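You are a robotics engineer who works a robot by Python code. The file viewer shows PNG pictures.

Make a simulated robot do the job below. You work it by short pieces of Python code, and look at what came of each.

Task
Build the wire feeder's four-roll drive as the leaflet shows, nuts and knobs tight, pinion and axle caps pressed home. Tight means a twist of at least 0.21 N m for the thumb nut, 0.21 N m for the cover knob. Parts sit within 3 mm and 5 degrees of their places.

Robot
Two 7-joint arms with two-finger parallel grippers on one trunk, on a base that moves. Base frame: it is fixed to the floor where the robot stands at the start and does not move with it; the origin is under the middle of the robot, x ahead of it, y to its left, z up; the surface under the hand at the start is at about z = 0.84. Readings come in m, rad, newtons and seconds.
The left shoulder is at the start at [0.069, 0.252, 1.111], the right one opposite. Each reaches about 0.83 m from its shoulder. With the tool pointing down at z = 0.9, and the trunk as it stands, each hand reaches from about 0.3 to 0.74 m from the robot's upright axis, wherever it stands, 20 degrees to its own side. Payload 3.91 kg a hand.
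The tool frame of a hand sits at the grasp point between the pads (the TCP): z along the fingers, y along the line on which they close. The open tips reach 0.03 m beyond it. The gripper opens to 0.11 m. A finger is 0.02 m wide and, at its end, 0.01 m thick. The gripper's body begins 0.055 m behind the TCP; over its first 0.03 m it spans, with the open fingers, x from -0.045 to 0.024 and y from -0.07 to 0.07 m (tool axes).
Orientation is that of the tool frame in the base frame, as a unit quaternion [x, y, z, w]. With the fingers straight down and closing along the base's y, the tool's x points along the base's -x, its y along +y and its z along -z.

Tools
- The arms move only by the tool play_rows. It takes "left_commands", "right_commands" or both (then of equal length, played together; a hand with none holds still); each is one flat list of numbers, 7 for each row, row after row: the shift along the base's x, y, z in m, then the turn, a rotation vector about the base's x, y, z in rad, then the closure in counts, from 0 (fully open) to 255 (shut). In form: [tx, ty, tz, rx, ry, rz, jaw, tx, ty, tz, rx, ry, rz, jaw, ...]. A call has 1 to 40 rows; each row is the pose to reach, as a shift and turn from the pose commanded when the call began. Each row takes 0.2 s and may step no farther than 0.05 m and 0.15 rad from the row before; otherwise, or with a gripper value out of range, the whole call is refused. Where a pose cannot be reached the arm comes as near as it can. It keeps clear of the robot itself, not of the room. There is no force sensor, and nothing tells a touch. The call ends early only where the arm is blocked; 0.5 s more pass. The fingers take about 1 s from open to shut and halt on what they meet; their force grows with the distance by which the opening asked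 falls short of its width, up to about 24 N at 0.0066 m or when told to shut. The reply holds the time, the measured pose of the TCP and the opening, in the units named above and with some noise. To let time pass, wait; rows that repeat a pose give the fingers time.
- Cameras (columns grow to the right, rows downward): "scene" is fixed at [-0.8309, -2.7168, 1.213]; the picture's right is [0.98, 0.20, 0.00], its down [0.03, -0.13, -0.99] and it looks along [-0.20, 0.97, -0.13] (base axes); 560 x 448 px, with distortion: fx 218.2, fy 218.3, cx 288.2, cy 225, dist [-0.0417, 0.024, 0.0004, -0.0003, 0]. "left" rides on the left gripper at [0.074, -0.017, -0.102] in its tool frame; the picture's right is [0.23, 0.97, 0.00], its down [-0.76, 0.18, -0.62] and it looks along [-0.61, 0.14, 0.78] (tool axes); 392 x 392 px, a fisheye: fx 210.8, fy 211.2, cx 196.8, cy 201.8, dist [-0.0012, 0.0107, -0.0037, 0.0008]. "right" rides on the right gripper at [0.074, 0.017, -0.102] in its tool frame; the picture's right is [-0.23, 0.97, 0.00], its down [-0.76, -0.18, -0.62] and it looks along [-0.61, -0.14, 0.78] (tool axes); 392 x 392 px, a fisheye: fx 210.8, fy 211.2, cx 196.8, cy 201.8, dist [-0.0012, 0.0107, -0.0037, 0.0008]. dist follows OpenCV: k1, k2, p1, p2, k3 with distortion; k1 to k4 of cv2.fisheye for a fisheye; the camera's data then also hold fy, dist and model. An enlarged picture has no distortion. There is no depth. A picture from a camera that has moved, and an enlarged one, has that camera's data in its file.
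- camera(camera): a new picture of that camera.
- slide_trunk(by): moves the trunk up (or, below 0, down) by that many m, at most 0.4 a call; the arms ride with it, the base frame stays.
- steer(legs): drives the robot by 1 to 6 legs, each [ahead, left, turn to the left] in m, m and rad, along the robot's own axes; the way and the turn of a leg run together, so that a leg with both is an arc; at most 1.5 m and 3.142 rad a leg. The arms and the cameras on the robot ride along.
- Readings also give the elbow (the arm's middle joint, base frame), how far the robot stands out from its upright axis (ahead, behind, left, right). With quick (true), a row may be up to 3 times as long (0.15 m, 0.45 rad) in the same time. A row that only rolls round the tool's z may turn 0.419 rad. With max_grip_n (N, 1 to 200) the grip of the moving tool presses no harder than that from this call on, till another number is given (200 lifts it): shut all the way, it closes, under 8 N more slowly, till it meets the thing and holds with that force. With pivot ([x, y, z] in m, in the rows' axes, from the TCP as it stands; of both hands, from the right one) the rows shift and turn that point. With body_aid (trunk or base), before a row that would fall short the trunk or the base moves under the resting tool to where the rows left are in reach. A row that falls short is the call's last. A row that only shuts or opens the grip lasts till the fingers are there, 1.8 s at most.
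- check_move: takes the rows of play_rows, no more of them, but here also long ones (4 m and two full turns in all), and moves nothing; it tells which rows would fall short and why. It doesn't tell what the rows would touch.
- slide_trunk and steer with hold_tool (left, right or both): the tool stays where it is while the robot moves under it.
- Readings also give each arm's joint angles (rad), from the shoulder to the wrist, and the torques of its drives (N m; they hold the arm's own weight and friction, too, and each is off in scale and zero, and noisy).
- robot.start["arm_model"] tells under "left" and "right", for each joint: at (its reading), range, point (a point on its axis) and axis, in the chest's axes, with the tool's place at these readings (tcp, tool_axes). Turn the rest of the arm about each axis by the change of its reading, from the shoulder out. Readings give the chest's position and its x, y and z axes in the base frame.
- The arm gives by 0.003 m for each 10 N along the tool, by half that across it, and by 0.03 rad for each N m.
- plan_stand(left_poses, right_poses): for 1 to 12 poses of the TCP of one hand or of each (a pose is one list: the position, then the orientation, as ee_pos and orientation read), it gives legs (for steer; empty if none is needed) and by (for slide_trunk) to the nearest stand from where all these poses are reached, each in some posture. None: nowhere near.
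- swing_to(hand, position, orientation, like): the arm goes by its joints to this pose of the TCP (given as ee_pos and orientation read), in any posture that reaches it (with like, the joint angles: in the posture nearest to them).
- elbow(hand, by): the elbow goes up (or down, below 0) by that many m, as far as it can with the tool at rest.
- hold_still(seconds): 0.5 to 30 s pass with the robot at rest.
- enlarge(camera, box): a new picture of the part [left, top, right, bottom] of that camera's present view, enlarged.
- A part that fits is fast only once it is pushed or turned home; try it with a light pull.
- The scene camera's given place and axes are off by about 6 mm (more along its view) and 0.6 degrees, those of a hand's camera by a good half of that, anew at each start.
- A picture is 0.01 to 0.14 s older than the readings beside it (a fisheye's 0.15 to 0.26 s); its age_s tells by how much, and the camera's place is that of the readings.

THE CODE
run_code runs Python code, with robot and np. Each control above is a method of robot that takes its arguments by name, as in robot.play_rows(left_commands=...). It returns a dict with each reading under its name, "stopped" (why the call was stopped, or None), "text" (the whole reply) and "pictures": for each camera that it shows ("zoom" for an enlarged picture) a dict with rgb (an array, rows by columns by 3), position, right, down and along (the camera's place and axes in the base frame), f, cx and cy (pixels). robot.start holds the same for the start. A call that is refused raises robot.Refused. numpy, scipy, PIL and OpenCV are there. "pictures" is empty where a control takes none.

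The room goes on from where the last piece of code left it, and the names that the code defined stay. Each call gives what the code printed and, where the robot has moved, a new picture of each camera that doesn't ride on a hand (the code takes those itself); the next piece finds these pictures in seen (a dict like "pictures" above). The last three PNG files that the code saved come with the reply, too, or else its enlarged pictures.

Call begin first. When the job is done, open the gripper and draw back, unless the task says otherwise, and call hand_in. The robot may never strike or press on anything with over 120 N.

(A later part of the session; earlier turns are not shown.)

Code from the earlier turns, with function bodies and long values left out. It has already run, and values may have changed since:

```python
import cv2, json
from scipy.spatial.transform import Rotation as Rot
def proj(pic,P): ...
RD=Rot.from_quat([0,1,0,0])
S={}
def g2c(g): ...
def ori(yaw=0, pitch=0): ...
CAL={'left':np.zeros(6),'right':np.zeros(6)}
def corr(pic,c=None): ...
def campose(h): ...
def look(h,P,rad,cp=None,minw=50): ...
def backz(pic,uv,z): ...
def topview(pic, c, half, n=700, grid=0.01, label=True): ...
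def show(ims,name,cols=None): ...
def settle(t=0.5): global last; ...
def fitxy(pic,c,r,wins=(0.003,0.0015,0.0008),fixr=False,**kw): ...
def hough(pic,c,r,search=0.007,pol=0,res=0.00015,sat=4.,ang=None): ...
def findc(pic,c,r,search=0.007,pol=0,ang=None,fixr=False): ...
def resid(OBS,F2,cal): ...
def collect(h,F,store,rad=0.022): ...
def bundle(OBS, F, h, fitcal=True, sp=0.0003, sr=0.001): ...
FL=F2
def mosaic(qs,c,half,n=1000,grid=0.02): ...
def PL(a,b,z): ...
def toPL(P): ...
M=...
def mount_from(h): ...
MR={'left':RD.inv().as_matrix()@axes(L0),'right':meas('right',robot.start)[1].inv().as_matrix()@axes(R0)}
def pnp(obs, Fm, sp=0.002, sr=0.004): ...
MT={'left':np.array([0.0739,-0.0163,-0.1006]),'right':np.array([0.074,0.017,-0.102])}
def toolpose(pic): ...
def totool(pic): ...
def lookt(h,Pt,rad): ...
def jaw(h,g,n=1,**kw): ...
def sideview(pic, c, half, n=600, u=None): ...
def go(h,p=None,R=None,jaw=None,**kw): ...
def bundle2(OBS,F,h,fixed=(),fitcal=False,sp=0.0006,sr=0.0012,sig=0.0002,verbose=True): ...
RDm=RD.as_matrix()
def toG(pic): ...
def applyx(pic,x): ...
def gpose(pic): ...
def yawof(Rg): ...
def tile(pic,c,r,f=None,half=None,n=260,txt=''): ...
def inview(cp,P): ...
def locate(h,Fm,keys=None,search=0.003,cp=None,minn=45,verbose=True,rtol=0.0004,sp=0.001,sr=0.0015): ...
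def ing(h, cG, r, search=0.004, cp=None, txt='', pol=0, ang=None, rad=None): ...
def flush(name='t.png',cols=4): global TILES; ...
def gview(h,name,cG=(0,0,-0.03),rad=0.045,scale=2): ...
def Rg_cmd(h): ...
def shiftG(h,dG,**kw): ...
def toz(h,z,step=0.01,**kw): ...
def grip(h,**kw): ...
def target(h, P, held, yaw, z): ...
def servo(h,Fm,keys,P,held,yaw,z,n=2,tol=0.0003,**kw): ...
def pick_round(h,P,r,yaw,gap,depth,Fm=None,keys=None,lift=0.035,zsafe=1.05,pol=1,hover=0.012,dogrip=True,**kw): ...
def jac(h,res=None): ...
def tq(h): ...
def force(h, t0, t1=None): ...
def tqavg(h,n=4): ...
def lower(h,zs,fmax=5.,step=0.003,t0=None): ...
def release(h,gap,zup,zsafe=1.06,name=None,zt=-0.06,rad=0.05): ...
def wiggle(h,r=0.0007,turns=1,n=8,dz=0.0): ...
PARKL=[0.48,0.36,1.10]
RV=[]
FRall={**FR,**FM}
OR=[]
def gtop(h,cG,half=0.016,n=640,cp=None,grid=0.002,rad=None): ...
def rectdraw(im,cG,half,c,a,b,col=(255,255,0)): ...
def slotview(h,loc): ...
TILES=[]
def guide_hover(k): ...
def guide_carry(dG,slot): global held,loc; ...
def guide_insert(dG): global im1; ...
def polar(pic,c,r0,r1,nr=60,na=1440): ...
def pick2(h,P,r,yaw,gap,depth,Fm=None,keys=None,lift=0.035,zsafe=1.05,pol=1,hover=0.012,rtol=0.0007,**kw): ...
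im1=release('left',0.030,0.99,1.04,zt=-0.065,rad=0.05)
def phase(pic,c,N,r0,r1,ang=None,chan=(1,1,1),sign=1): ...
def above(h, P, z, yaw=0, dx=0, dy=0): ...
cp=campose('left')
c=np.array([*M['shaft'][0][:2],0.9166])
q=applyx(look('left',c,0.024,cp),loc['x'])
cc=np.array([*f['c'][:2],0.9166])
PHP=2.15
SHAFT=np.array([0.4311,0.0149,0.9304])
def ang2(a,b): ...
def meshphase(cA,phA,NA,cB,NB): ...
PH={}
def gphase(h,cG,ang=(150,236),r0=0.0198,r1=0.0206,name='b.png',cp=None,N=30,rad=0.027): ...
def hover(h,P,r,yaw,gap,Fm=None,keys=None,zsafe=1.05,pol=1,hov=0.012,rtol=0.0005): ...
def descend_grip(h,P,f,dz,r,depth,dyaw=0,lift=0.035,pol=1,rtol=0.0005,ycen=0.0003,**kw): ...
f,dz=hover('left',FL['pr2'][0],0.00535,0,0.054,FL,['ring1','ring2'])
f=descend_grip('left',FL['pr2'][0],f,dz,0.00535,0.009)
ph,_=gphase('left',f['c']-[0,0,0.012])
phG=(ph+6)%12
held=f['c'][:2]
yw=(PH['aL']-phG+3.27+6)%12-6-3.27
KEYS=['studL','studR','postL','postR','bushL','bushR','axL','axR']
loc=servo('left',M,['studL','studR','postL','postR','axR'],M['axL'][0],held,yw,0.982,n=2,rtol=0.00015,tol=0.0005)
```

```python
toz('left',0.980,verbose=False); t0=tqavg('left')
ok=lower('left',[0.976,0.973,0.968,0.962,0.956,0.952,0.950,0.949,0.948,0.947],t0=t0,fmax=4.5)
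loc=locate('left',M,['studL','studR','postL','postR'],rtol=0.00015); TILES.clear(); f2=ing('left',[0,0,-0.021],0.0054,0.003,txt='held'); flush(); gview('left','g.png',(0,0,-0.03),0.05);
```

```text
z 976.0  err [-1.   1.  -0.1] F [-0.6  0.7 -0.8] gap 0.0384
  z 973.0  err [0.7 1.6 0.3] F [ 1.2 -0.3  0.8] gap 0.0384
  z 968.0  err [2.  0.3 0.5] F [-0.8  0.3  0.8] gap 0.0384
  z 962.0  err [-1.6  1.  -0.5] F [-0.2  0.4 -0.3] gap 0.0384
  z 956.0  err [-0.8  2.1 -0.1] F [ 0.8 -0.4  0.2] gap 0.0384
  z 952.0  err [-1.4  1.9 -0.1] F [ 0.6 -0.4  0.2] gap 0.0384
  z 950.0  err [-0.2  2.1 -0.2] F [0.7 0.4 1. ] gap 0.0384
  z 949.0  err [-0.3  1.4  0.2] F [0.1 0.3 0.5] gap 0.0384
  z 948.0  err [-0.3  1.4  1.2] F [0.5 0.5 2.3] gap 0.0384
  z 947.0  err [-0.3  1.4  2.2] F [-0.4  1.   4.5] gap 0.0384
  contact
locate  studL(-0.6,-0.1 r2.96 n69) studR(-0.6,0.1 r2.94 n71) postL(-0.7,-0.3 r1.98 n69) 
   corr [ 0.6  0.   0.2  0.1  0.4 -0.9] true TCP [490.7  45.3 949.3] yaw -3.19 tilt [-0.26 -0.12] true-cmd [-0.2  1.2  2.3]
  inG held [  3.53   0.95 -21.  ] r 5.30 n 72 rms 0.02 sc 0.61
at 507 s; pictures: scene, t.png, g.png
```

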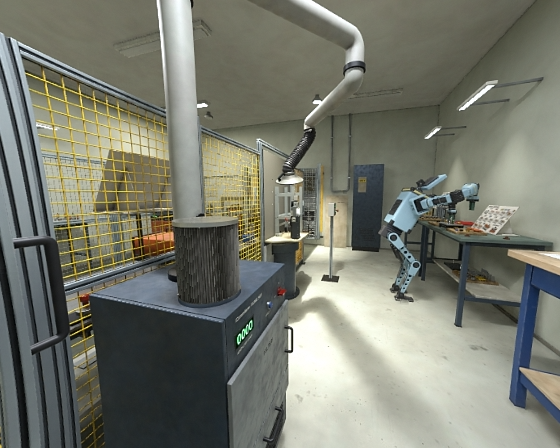

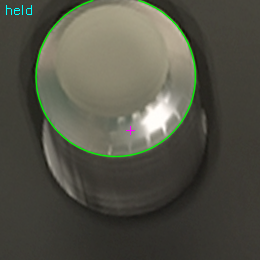

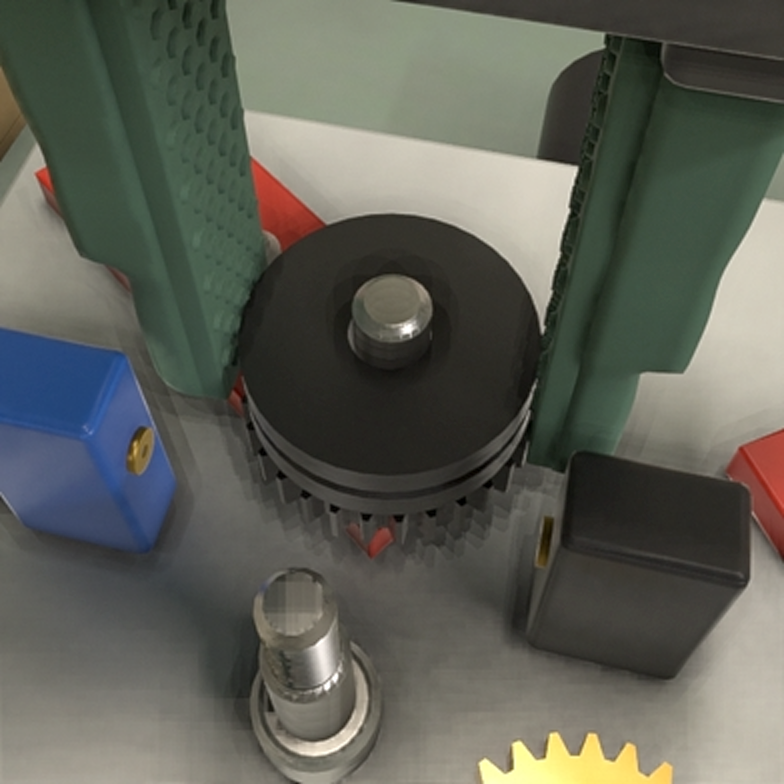

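```python
toz('left',0.9492,verbose=False); im1=release('left',0.048,0.99,1.06,zt=-0.065,rad=0.05)
f,dz=hover('left',FL['pr1'][0],0.00535,0,0.054,FL,['ring1','ring2'])
ph,_=gphase('left',f['c']-[0,0,0.012]); flush(); show([im1,gview('left',None,(0,0,-0.05),0.05,1)],'g.png')
```

```text
locate  ring1(-1.5,1.8 r9.76 n72) ring2(-1.1,1.0 r9.79 n72) 
   corr [ 1.  -0.8  1.2 -0.5 -0.4 -0.1] true TCP [527.  424.8 925.4] yaw -0.18 tilt [-0.34 -0.06] true-cmd [-0.1  0.4 -0.2]
  inG hover [ -0.17  -0.48 -41.76] r 5.37 n 72 rms 0.02 sc 0.56
  G phase 10.58 amp 0.9
at 515 s; pictures: scene, b.png, t.png, g.png
```

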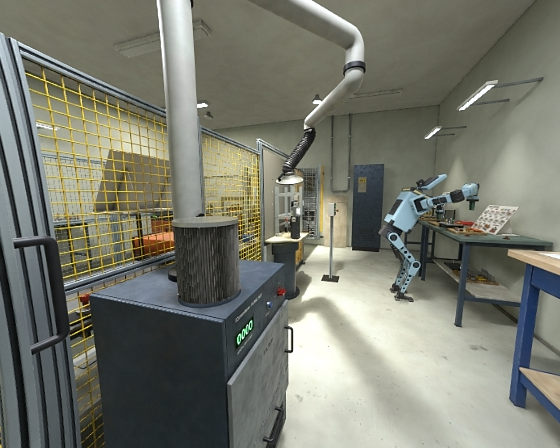

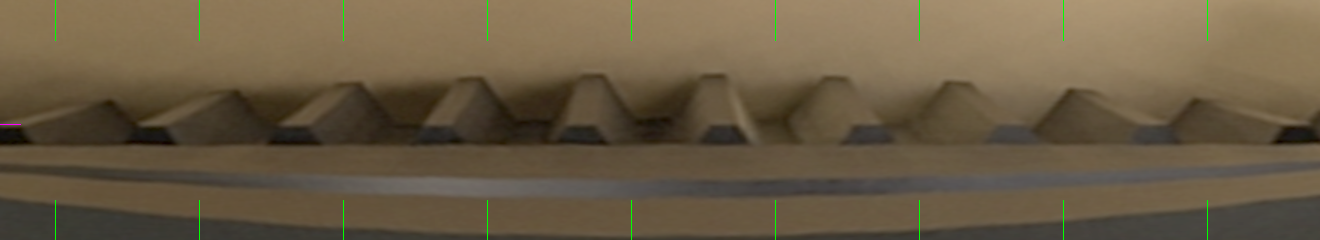

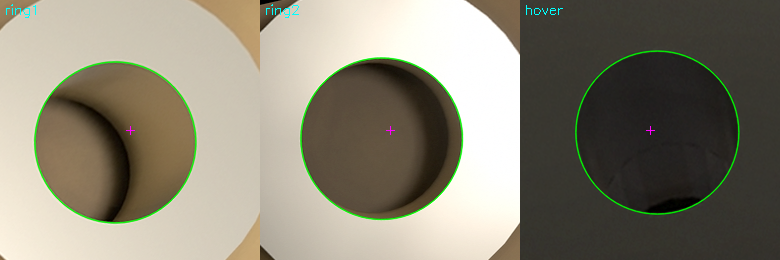

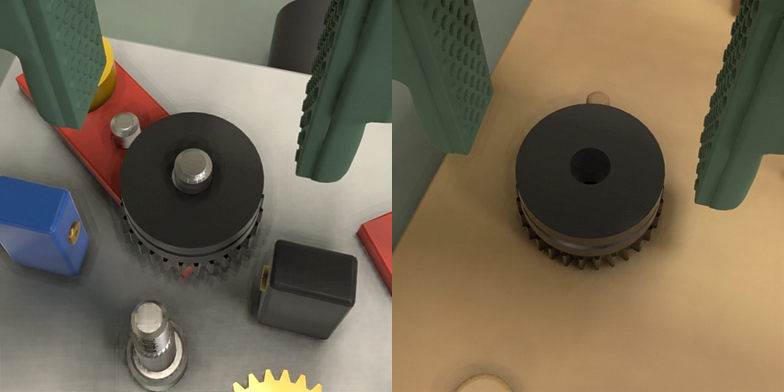

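```python
f=descend_grip('left',FL['pr1'][0],f,dz,0.00535,0.009,dyaw=0.4)
ph,_=gphase('left',f['c']-[0,0,0.012]); phG=(ph+6)%12; print(phG)
if abs(phG-5.85)>1: phG=5.85
held=f['c'][:2]; yw=(PH['aR']-phG+3.27+6)%12-6-3.27; print('yaw',yw); assert abs(yw+3.27)<2
toz('left',1.06,0.04,verbose=False)
go('left',target('left',M['axR'][0],held,yw,1.06),ori(yw)); toz('left',0.982,0.02)
loc=servo('left',M,['studL','studR','postL','postR'],M['axR'][0],held,yw,0.982,n=2,rtol=0.00015,tol=0.0005)
TILES.clear(); gview('left','g.png',(0,0,-0.045),0.055);
```

```text
inG down [  0.33  -0.65 -21.  ] r 5.32 n 72 rms 0.02 sc 0.74
gripped, gap 0.0383
  inG held [  0.67   0.27 -21.  ] r 5.36 n 64 rms 0.02 sc 0.62
  G phase 11.23 amp 14.1
5.226422048650832
yaw -2.7891870716388927
left at [ 0.485  -0.0226  1.0606] err mm [-0.7  0.   0.6] rot err deg [-0.12 -0.34 -0.19] gap 0.0383
left at [ 0.4843 -0.0205  0.982 ] err mm [-1.4  2.1  0. ] rot err deg [-0.12 -0.34 -0.19] gap 0.0383
locate  studL(-1.4,-0.0 r2.96 n66) studR(-1.4,0.4 r2.94 n72) postR(-1.5,0.8 r1.97 n72) 
   corr [ 1.3 -0.5  0.7  0.   0.   0.7] true TCP [485.8 -21.4 983.1] yaw -2.97 tilt [-0.26  0.06] true-cmd [0.1 1.2 1.1]
   need mm [-0.13 -1.2  -1.12] yaw 0.18
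locate  studL(-1.7,-0.3 r2.95 n64) studR(-1.7,0.1 r2.95 n72) postR(-1.7,0.5 r1.98 n72) 
   corr [ 1.5 -0.2  0.7  0.4 -0.   0.1] true TCP [485.5 -22.6 981.5] yaw -2.98 tilt [-0.27  0.07] true-cmd [0.  1.2 0.7]
   need mm [0.12 0.01 0.47] yaw 0.19
at 528 s; pictures: scene, b.png, g.png
```

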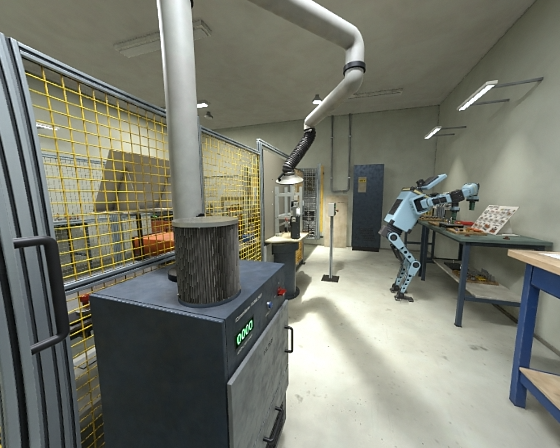

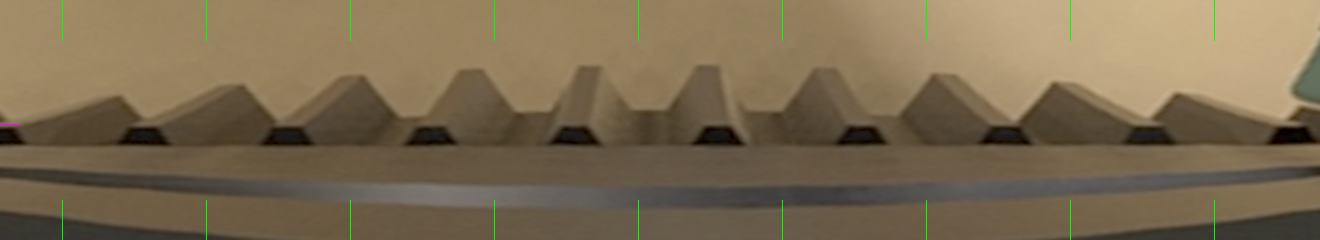

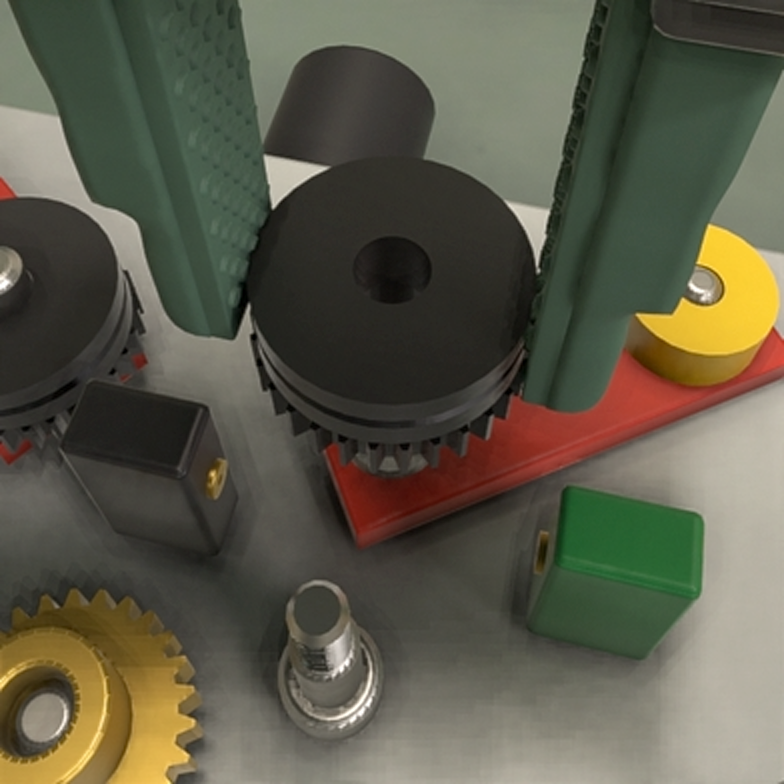

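```python
p=S['left']['p'].copy(); p[2]=0.979; go('left',p,Rot.from_euler('z',-0.3,degrees=True)*S['left']['R'],verbose=False); t0=tqavg('left')
ok=lower('left',[0.976,0.973,0.968,0.962,0.956,0.952,0.950],t0=t0,fmax=4.5)
assert ok
lower('left',[0.949,0.948,0.947],t0=t0,fmax=4)
loc=locate('left',M,['studL','studR','postL','postR'],rtol=0.00015); TILES.clear(); im0=gview('left',None,(0,0,-0.03),0.05,1)
assert loc['p'][2]<0.9505
toz('left',0.949,verbose=False); im1=release('left',0.048,0.99,1.06,zt=-0.065,rad=0.05); show([im0,im1],'g.png')
go('left',[0.50,0.20,1.10],RD); go('left',PARKL,RD)
go('right',[0.50,-0.28,1.03],RD,0); settle(0.7)
FC={k:FRall[k] for k in ('cap1','cap2','nut1','nut2','k1','k2')}
cp=campose('right'); loc=locate('right',FRall,['nut1','nut2','cL','cR'],cp=cp); TILES.clear()
show([topview(applyx(look('right',FC[k][0],0.022,cp),loc['x']),FC[k][0],0.02,400,grid=0.005) for k in FC],'a.png',3)
```

```text
z 976.0  err [0.8 0.8 0.6] F [-0.4  0.2  0.5] gap 0.0383
  z 973.0  err [0.7 1.3 0.4] F [-0.3 -0.5  0. ] gap 0.0383
  z 968.0  err [-0.1  1.9 -0.6] F [ 0.3 -0.2  0.5] gap 0.0383
  z 962.0  err [-1.1  0.5 -0.7] F [0.6 0.1 0.6] gap 0.0383
  z 956.0  err [ 0.8  0.7 -0.3] F [ 1.  -0.3 -0. ] gap 0.0383
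  z 952.0  err [-0.   0.5  0.2] F [ 1.2 -0.5  0.9] gap 0.0383
  z 950.0  err [-0.9  1.1  0.1] F [0.6 0.3 0.1] gap 0.0383
  z 949.0  err [-1.1  0.7  1.5] F [1.3 0.4 1.9] gap 0.0383
  z 948.0  err [-1.2  0.7  2.5] F [0.4 0.6 4.8] gap 0.0383
  contact
locate  studL(-1.2,0.1 r2.96 n68) studR(-1.2,0.5 r2.95 n72) postR(-1.2,0.9 r1.97 n65) 
   corr [ 1.  -0.6  0.5  0.1  0.1  0.6] true TCP [485.2 -23.  949.8] yaw -2.96 tilt [-0.36  0.08] true-cmd [-0.3  0.8  1.8]
left at [0.4991 0.2006 1.0999] err mm [-0.9  0.6 -0.1] rot err deg [-0.11 -0.23  0.  ] gap 0.0476
left at [0.4778 0.3608 1.0998] err mm [-2.2  0.8 -0.2] rot err deg [-0.11 -0.23  0.  ] gap 0.0476
right at [ 0.5017 -0.282   1.0298] err mm [ 1.7 -2.  -0.2] rot err deg [-0.23  0.11 -0.11] gap 0.1096
locate  nut1(1.4,-1.1 r4.26 n72) nut2(1.6,-0.9 r4.29 n72) cL(1.4,-0.7 r3.36 n53) cR(1.7,-0.8 r3.37 n72) 
   corr [-1.1  1.1  0.  -0.4  1.5 -1.8] true TCP [ 500.8 -282.3 1029.6] yaw 0.05 tilt [0.01 0.32] true-cmd [ 0.8 -2.3 -0.4]
at 550 s; pictures: scene, g.png, a.png
```

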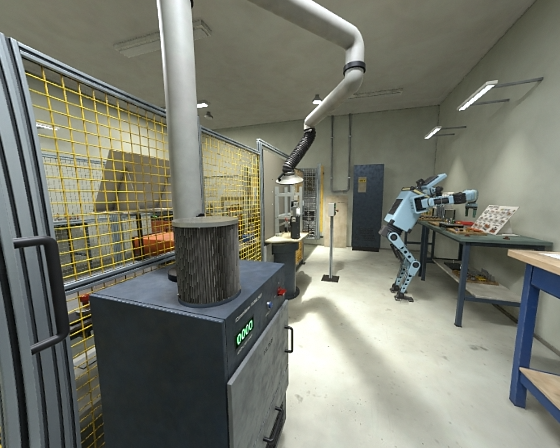

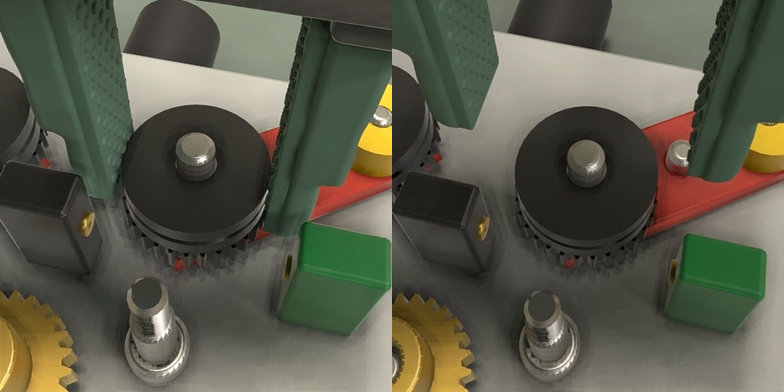

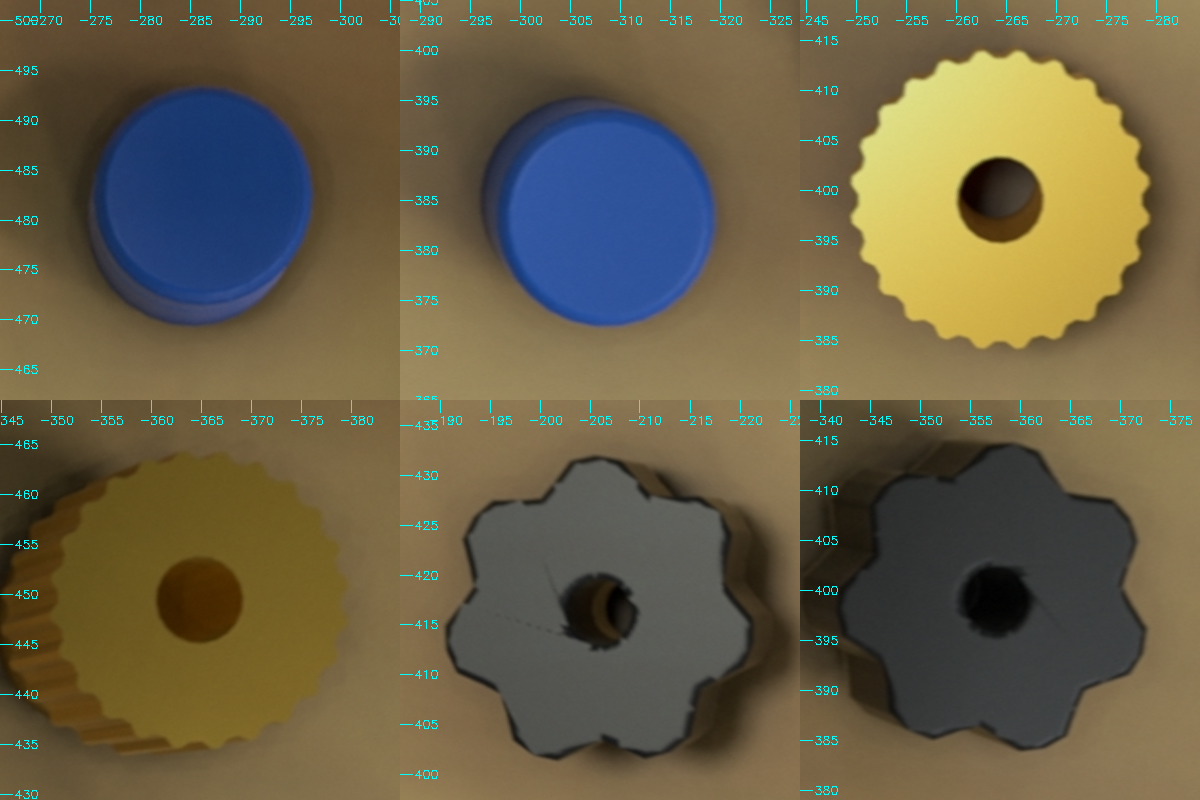

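```python
FRall['cap1']=[np.array([0.4824,-0.2863,0.877]),0.0097]; FRall['cap2']=[np.array([0.3833,-0.3087,0.877]),0.0097]
FRall['k1']=[np.array([0.4163,-0.2059,0.884]),0.0033]; FRall['k2']=[np.array([0.399,-0.3575,0.884]),0.0033]
ims=[]
for k in ('cap1','cap2','k1','k2'):
    for i in (1,2,3,4,10):
        if k not in RV[i]: ims.append(np.zeros((330,330,3),np.uint8)); continue
        ob=[(kk,corr(q),e) for j,kk,q,e in OR if j==i]; x=pnp(ob,FRall); q=applyx(corr(RV[i][k]),x); c=FRall[k][0]
        im=np.ascontiguousarray(np.clip(255*(topview(q,c,0.022,330,grid=0)/255.)**0.7,0,255).astype(np.uint8))
        def ov(cc,r,col):
            th=np.linspace(0,2*np.pi,40); P=np.array(cc)+r*np.c_[np.cos(th),np.sin(th),0*th]; Q=backz(q,proj(q,P),c[2])
            for a in Q: cv2.circle(im,(int(round(164.5-(a[1]-c[1])/0.044*330)),int(round(164.5-(a[0]-c[0])/0.044*330))),1,col,-1)
        if k[0]=='c': ov(c,0.0098,(0,255,0)); ov([c[0],c[1],0.8635],0.0109,(255,0,0))
        else: ov(c,0.0033,(0,255,0)); ov(c,0.0155,(0,255,0)); ov(c-[0,0,0.014],0.0155,(255,0,0))
        ims.append(im)
show(ims,'a.png',5)
```

```text
at 550 s; pictures: a.png
```

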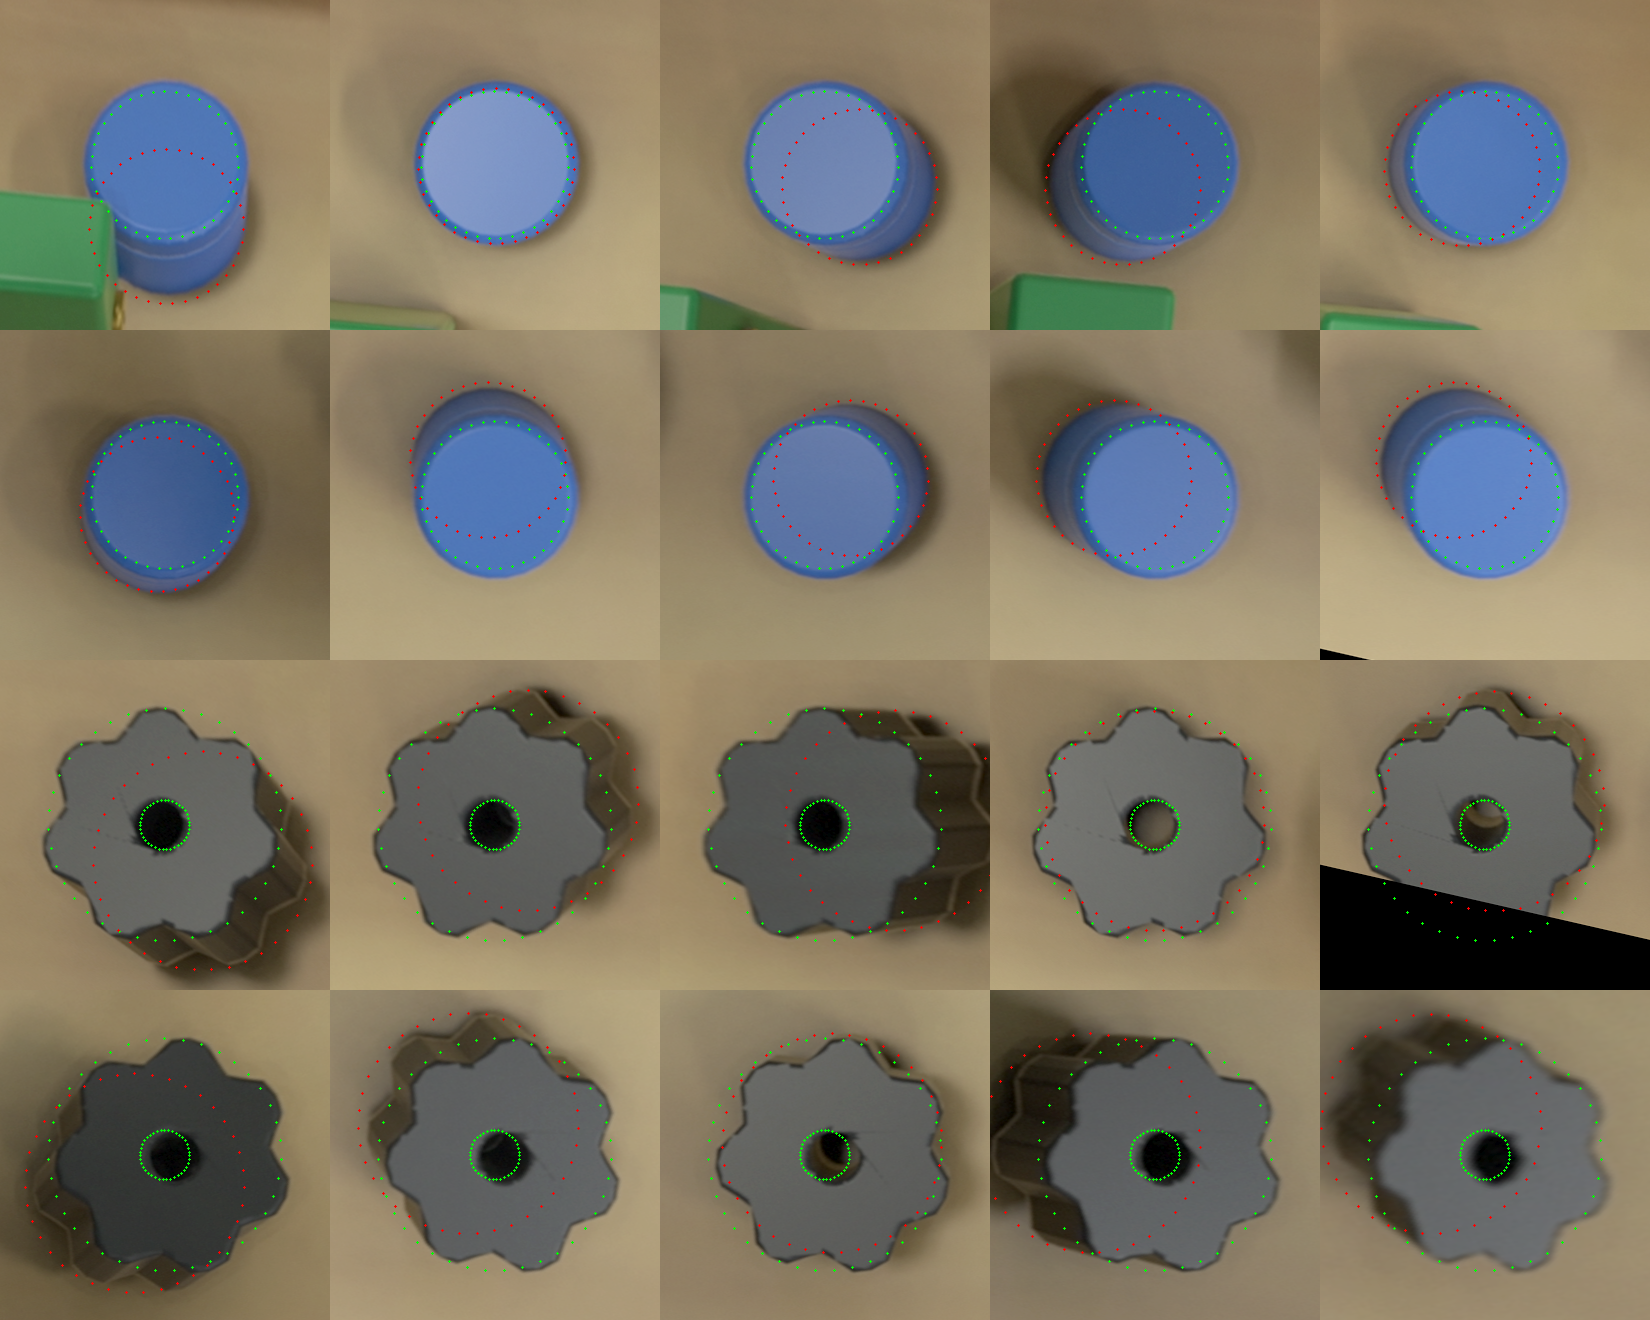

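```python
FRall['k1'][0]=np.array([0.4163,-0.2054,0.884]); FRall['k2'][0]=np.array([0.399,-0.3585,0.884])
def capfit(h,zt,txt=''):
    cp=campose(h); c=np.array([0,0,zt-0.0006]); q=toG(look(h,c,0.019,toG(cp)))
    c1,sc=hough(q,c,0.0108,0.005,0,ang=(-100,100)); f=fitxy(q,c1,0.0108,wins=(0.0007,0.0004),fixr=True,ang=(-100,100))
    TILES.append(tile(q,c,0.0108,f,txt=txt,n=360))
    if f: f['score']=sc; print('  cap',txt,np.round(f['c']*1000,2),'n',f['n'],'rms %.2f sc %.2f'%(f['rms'],sc))
    return f
def pick_cap(k,yaw=0):
    h='right'; P=FRall[k][0]
    go(h,[P[0],P[1],1.04],ori(yaw),g2c(0.036),verbose=False); toz(h,P[2]+0.042,0.03,verbose=False); settle(0.7)
    loc=locate(h,FRall,['nut1','nut2','cL','cR']); TILES.clear(); ztrue=loc['p'][2] if loc else S[h]['p'][2]-0.0004; dz=S[h]['p'][2]-ztrue
    f=capfit(h,P[2]-ztrue,'hover')
    if not(f and f['n']>45 and f['score']>0.4): flush(); gview(h,'g.png',(0,0,-0.04),0.06); raise RuntimeError('cap not found')
    shiftG(h,[f['c'][0],f['c'][1]-0.0002,0],verbose=False); toz(h,P[2]+0.021+dz,0.008,verbose=False); settle(0.5)
    f=capfit(h,-0.021,'down')
    if np.hypot(f['c'][0],f['c'][1]-0.0002)>0.0008: shiftG(h,[f['c'][0],f['c'][1]-0.0002,0],verbose=False)
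    grip(h); toz(h,S[h]['p'][2]+0.035,0.008,verbose=False); settle(0.5)
    return capfit(h,-0.021,'held')
f=pick_cap('cap1'); flush(); im,q=gtop('right',[0,0,-0.021],0.016,600); show([im,cv2.resize(gview('right',None,(0,0,-0.028),0.03,2),(600,600))],'a.png')
```

```text
locate  nut1(-0.3,-0.2 r4.30 n72) nut2(-0.4,0.0 r4.30 n72) cL(-0.5,-0.3 r3.39 n72) cR(-0.5,0.0 r3.38 n72) 
   corr [ 0.3  0.2  0.3 -0.1  0.4  0.2] true TCP [ 482.4 -287.2  919.3] yaw 0.10 tilt [-0.15  0.28] true-cmd [ 0.  -0.9  0.3]
  cap hover [  0.28   0.89 -42.87] n 61 rms 0.12 sc 0.74
  cap down [  0.04   0.45 -21.6 ] n 52 rms 0.08 sc 0.76
gripped, gap 0.021
  cap held [  0.09   0.76 -21.6 ] n 45 rms 0.09 sc 0.56
at 558 s; pictures: scene, t.png, a.png
```

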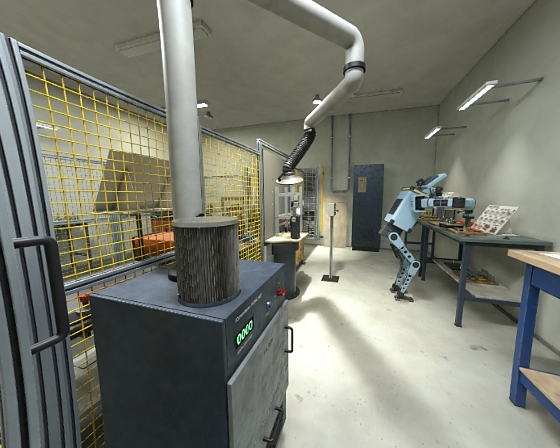

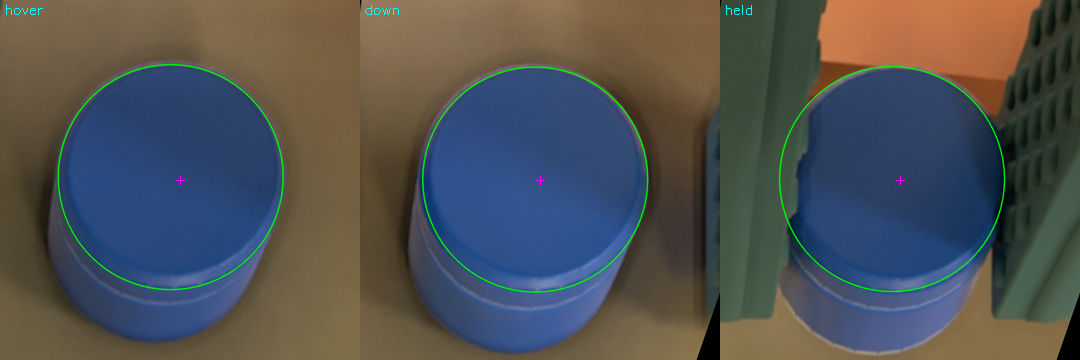

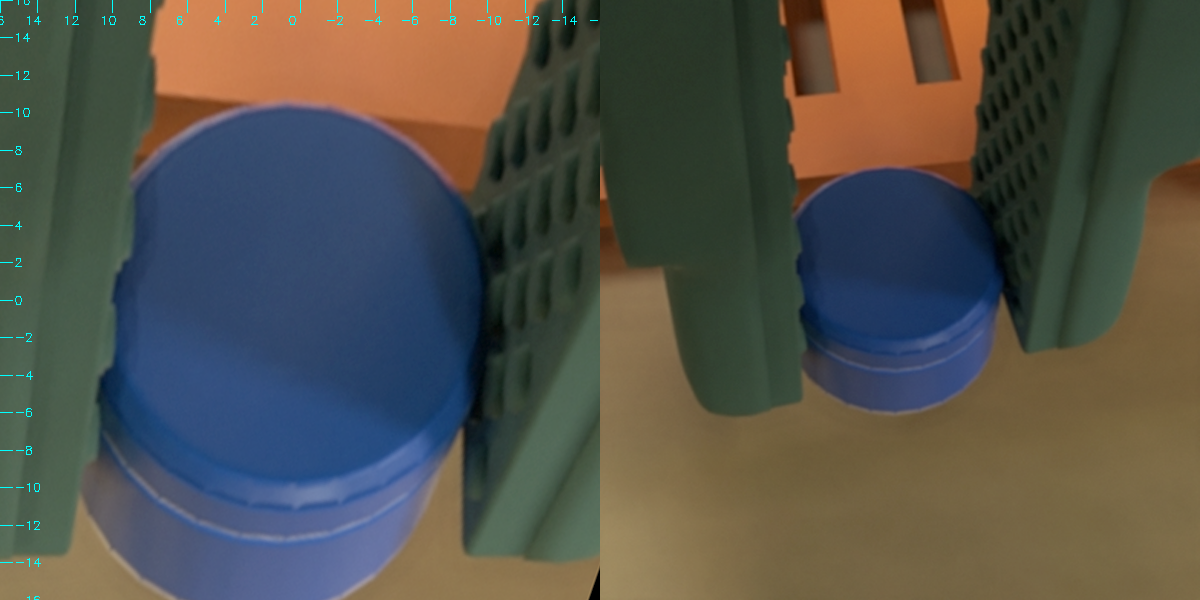

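```python
held=np.array([0.0002,0.00045]); yw=-3.27
toz('right',1.05,0.04,verbose=False)
go('right',target('right',M['axL'][0],held,yw,1.05),ori(yw)); toz('right',0.982,0.02)
loc=servo('right',M,['studL','studR','postL','postR','axL','axR','pinhub'],M['axL'][0],held,yw,0.982,n=2,rtol=0.00015,tol=0.0005)
flush(cols=7); gview('right','g.png',(0,0,-0.04),0.04);
```

```text
right at [0.4899 0.0435 1.0492] err mm [ 0.1 -1.9 -0.8] rot err deg [0.24 0.22 0.06] gap 0.021
right at [0.491  0.0446 0.9822] err mm [ 1.2 -0.8  0.2] rot err deg [0.35 0.22 0.06] gap 0.021
locate  studR(-0.6,-0.1 r3.01 n47) postL(-0.9,0.5 r2.00 n71) postR(-0.6,-0.5 r1.99 n67) pinhub(-0.8,0.1 r5.91 n65) 
   corr [ 1.  -0.3 -0.5  0.3  0.4 -1.7] true TCP [490.4  43.7 981.5] yaw -3.09 tilt [ 0.31 -0.1 ] true-cmd [ 0.6 -1.7 -0.5]
   need mm [-0.57  1.68  0.54] yaw -0.18
locate  studR(0.3,-0.8 r3.00 n50) postL(0.3,-0.0 r2.00 n72) postR(0.3,-1.2 r2.00 n68) pinhub(0.1,-0.5 r5.89 n64) 
   corr [-0.2  0.3 -0.7 -0.3 -0.6 -0.2] true TCP [489.9  45.9 981.5] yaw -3.57 tilt [ 0.28 -0.08] true-cmd [ 0.6 -1.2 -1. ]
   need mm [-0.05 -0.48  0.51] yaw 0.3
locate  studR(0.9,-0.3 r3.01 n46) postL(0.7,0.1 r1.99 n72) postR(0.9,-0.6 r1.99 n68) pinhub(0.8,-0.1 r5.90 n66) 
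   corr [-0.7 -0.  -0.3  0.5  0.3 -0.7] true TCP [490.1  44.9 982.4] yaw -3.08 tilt [ 0.3  -0.03] true-cmd [ 0.9 -1.7 -0.6]
   need mm [-0.32  0.51 -0.41] yaw -0.19
at 565 s; pictures: scene, t.png, g.png
```

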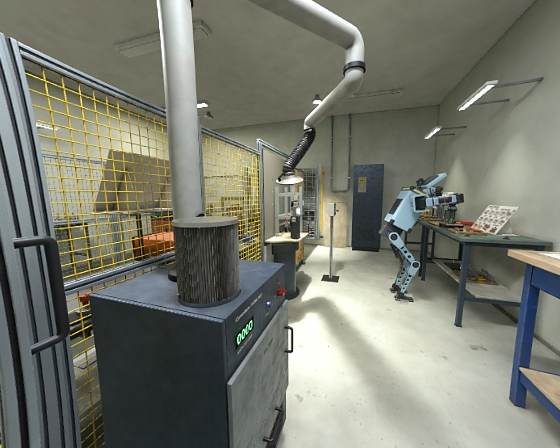

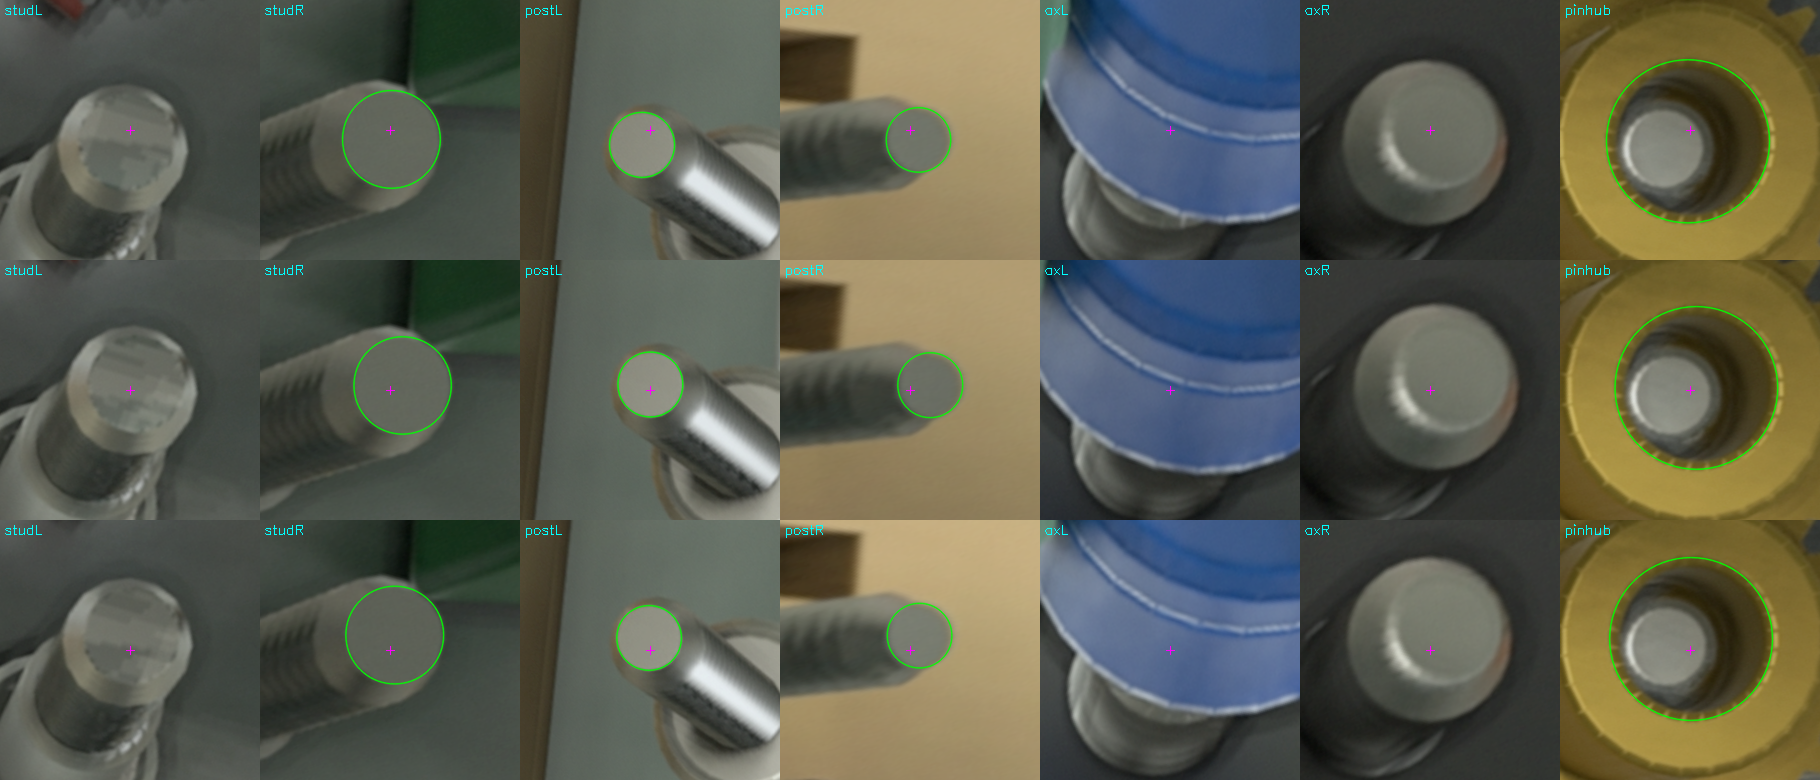

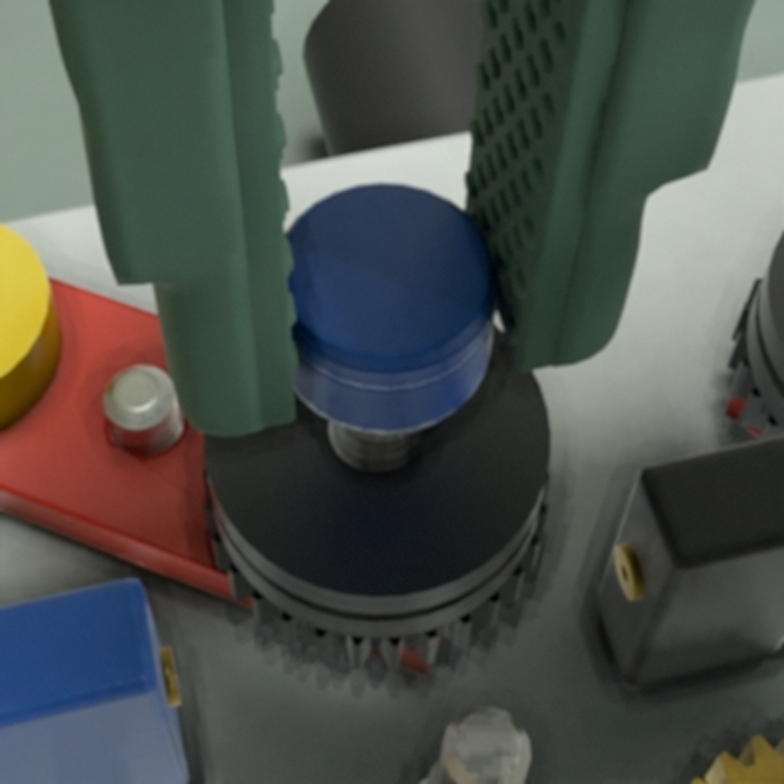

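```python
p=S['right']['p']+[-0.0002,0.0001,0]; p[2]=0.975; go('right',p,step=0.004,verbose=False); t0=tqavg('right')
ok=lower('right',[0.971,0.969,0.967,0.965,0.963,0.961,0.959,0.957],t0=t0,fmax=10)
PK=['studR','studL','postL','postR','pinhub']
loc=locate('right',M,PK,rtol=0.00015); TILES.clear(); capfit('right',-0.021,'held'); flush(); gview('right','g.png',(0,0,-0.03),0.035);
```

```text
z 971.0  err [ 0.8 -0.5 -0.6] F [0.4 0.5 0.4] gap 0.021
  z 969.0  err [ 1.3 -1.5  1.7] F [ 0.1 -0.6  3.5] gap 0.021
  z 967.0  err [ 0.3 -2.  -0.6] F [0.3 0.3 0.7] gap 0.021
  z 965.0  err [ 1.2 -1.6 -0.2] F [ 0.6 -0.1  0.2] gap 0.021
  z 963.0  err [ 0.8 -1.1  0.9] F [ 0.8 -0.6  1.1] gap 0.021
  z 961.0  err [ 0.7 -1.1  2.9] F [ 0.3 -0.7  5.1] gap 0.021
  z 959.0  err [ 0.7 -1.1  4.9] F [-0.4 -1.6  9.1] gap 0.021
  z 957.0  err [ 0.7 -1.1  6.8] F [ 0.  -2.  13.6] gap 0.021
  contact
locate  studR(0.8,0.1 r2.98 n51) studL(0.8,-0.1 r2.95 n57) postL(0.8,-0.3 r2.01 n70) pinhub(0.8,0.0 r5.85 n55) 
   corr [-0.8  0.2  0.3 -0.1  0.1  0.2] true TCP [489.6  45.  962.5] yaw -3.06 tilt [ 0.12 -0.13] true-cmd [ 0.6 -1.7  5.5]
  cap held [  0.05  -0.25 -21.6 ] n 50 rms 0.12 sc 0.59
at 576 s; pictures: scene, t.png, g.png
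```

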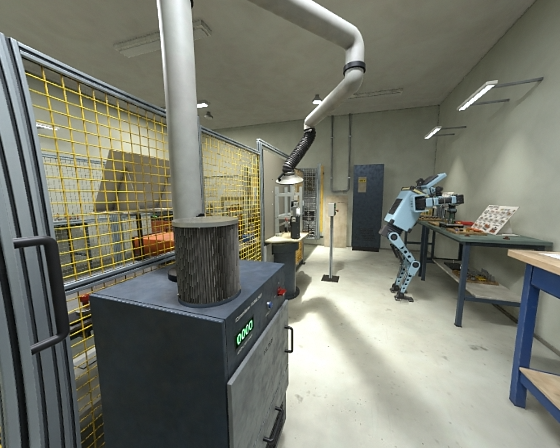

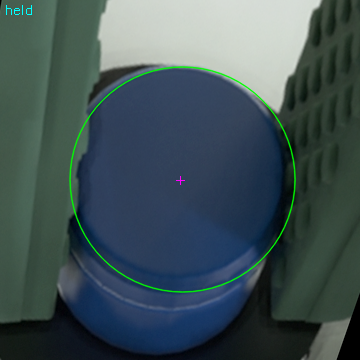

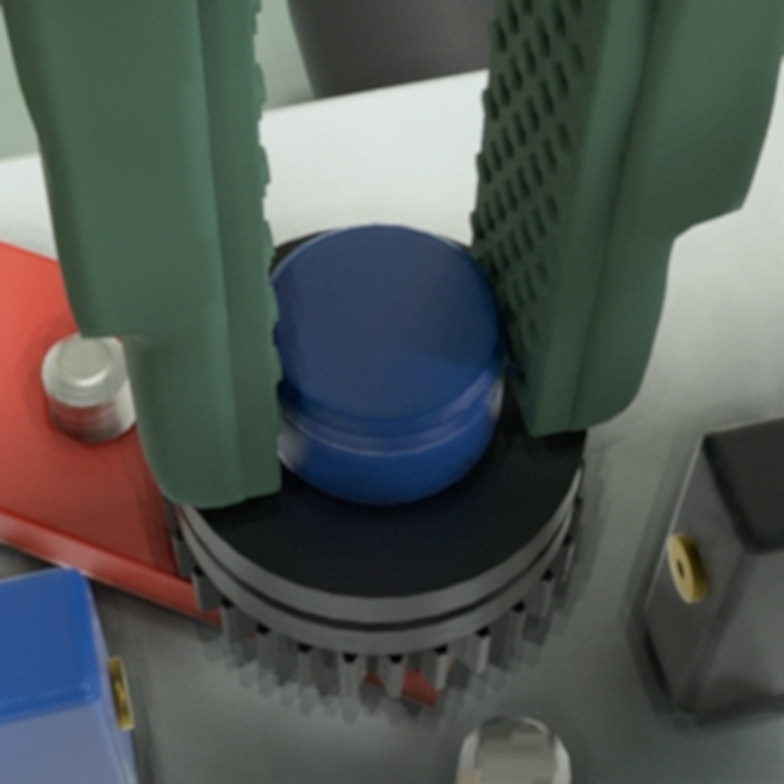

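```python
def press_top(h,ztop,keys,over=(0.003,0.006,0.009,0.012),fmax=35,gap0=0.032):
    jaw(h,gap0,2,verbose=False); toz(h,ztop+0.042,0.008,verbose=False); jaw(h,0.0,2,verbose=False); toz(h,ztop+0.035,verbose=False); t0=tqavg(h)
    lower(h,[ztop+0.032,ztop+0.030]+[ztop+0.030-o for o in over],t0=t0,fmax=fmax)
    loc=locate(h,M,keys,rtol=0.00015); TILES.clear(); im=gview(h,None,(0,0,-0.03),0.04,1)
    toz(h,ztop+0.045,0.006,verbose=False); return im
toz('right',0.963,verbose=False)
im0=press_top('right',0.9415,PK)
jaw('right',0.034,2,verbose=False); settle(); loc=locate('right',M,PK,rtol=0.00015); TILES.clear()
f=capfit('right',0.9415-loc['p'][2],'after'); print(loc['p']+loc['R']@f['c']-M['axL'][0]); flush(); show([im0,gview('right',None,(0,0,-0.05),0.04,1)],'g.png')
```

```text
z 973.5  err [ 0.7 -1.3 -0.6] F [-0.3 -0.2  0.3] gap 0.0001
  z 971.5  err [ 0.7 -1.3  0.8] F [-0.2 -0.5  4. ] gap 0.0001
  z 968.5  err [ 0.7 -1.3  3.8] F [-0.7 -1.2  9.2] gap 0.0001
  z 965.5  err [ 0.6 -1.3  6.7] F [-1.  -1.9 15.3] gap 0.0001
  z 962.5  err [ 0.5 -1.3  9.7] F [-1.4 -2.8 21.5] gap 0.0001
  z 959.5  err [ 0.5 -1.4 13.1] F [-1.9 -3.6 27.4] gap 0.0001
locate  studR(0.2,1.6 r2.98 n47) studL(0.1,1.1 r2.93 n64) postL(0.1,0.7 r1.99 n67) pinhub(0.2,1.4 r5.82 n53) 
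   corr [-0.3 -1.   0.7 -0.8  0.1  0. ] true TCP [489.1  45.  971.6] yaw -3.11 tilt [-0.25 -0.36] true-cmd [ 0.1 -1.7 12.1]
locate  studR(1.1,0.1 r3.03 n48) postL(1.3,0.4 r2.00 n72) postR(0.9,-0.0 r1.98 n66) pinhub(1.0,0.3 r5.88 n69) 
   corr [-1.1 -0.2 -0.4 -1.   0.2  1.4] true TCP [489.3  45.  986.1] yaw -3.07 tilt [ 0.13 -0.13] true-cmd [ 0.3 -1.6 -0.4]
  cap after [  0.92   0.45 -45.21] n 67 rms 0.10 sc 0.76
[ 0.0001 -0.0003  0.005 ]
at 590 s; pictures: scene, t.png, g.png
```

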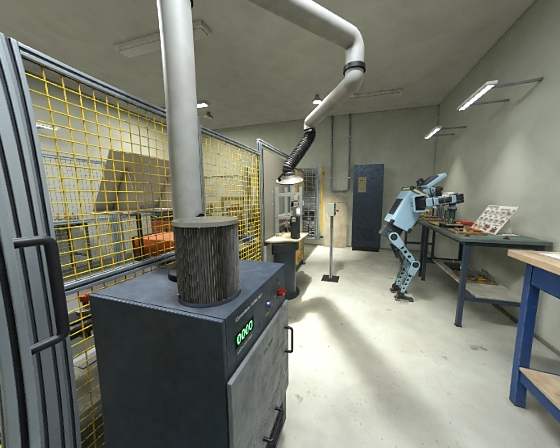

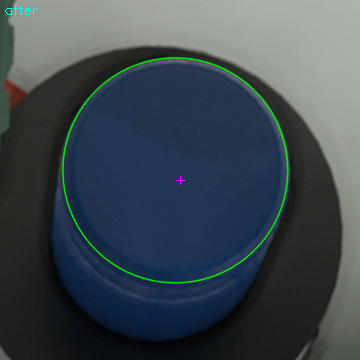

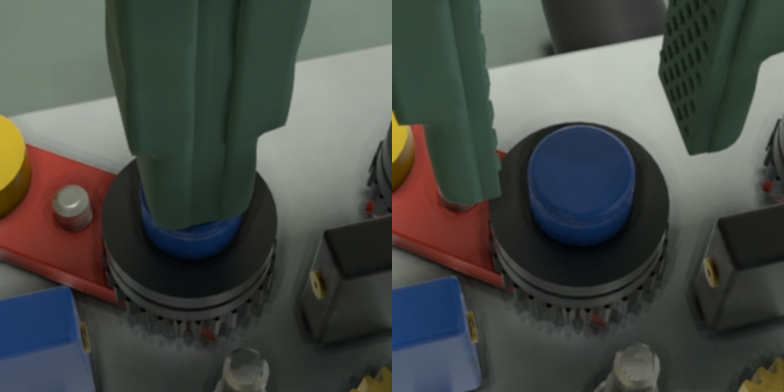

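```python
def pulltest(h,ztop,f,keys):
    shiftG(h,[f['c'][0],f['c'][1]-0.0004,0],verbose=False); toz(h,ztop+0.0215,0.006,verbose=False); grip(h); t0=tqavg(h)
    a=gview(h,None,(-0.005,0,-0.035),0.035,2); l0=locate(h,M,keys,rtol=0.00015,verbose=False)
    z0=S[h]['p'][2]; lower(h,[z0+0.001,z0+0.0022],t0=t0)
    b=gview(h,None,(-0.005,0,-0.035),0.035,2); l1=locate(h,M,keys,rtol=0.00015,verbose=False); TILES.clear()
    print('TCP rose by',np.round((l1['p']-l0['p'])*1000,2))
    lower(h,[z0,z0-0.002],t0=t0,fmax=20); toz(h,z0,verbose=False)
    show([a,b],'g.png')
pulltest('right',0.9415,f,PK)
```

```text
gripped, gap 0.0208
  z 964.0  err [ 0.5 -0.6 -1.8] F [-0.1  0.4 -3.4] gap 0.0208
  z 965.2  err [ 1.7 -1.2 -0.6] F [-0.1  0.3 -2.8] gap 0.0208
TCP rose by [ 0.22 -0.05  1.45]
  z 963.0  err [ 0.8 -0.4 -1.1] F [-0.1  0.1 -1.6] gap 0.0208
  z 961.0  err [ 0.7 -0.5  0.9] F [-0.9 -0.7  4.4] gap 0.0208
at 599 s; pictures: scene, g.png
```

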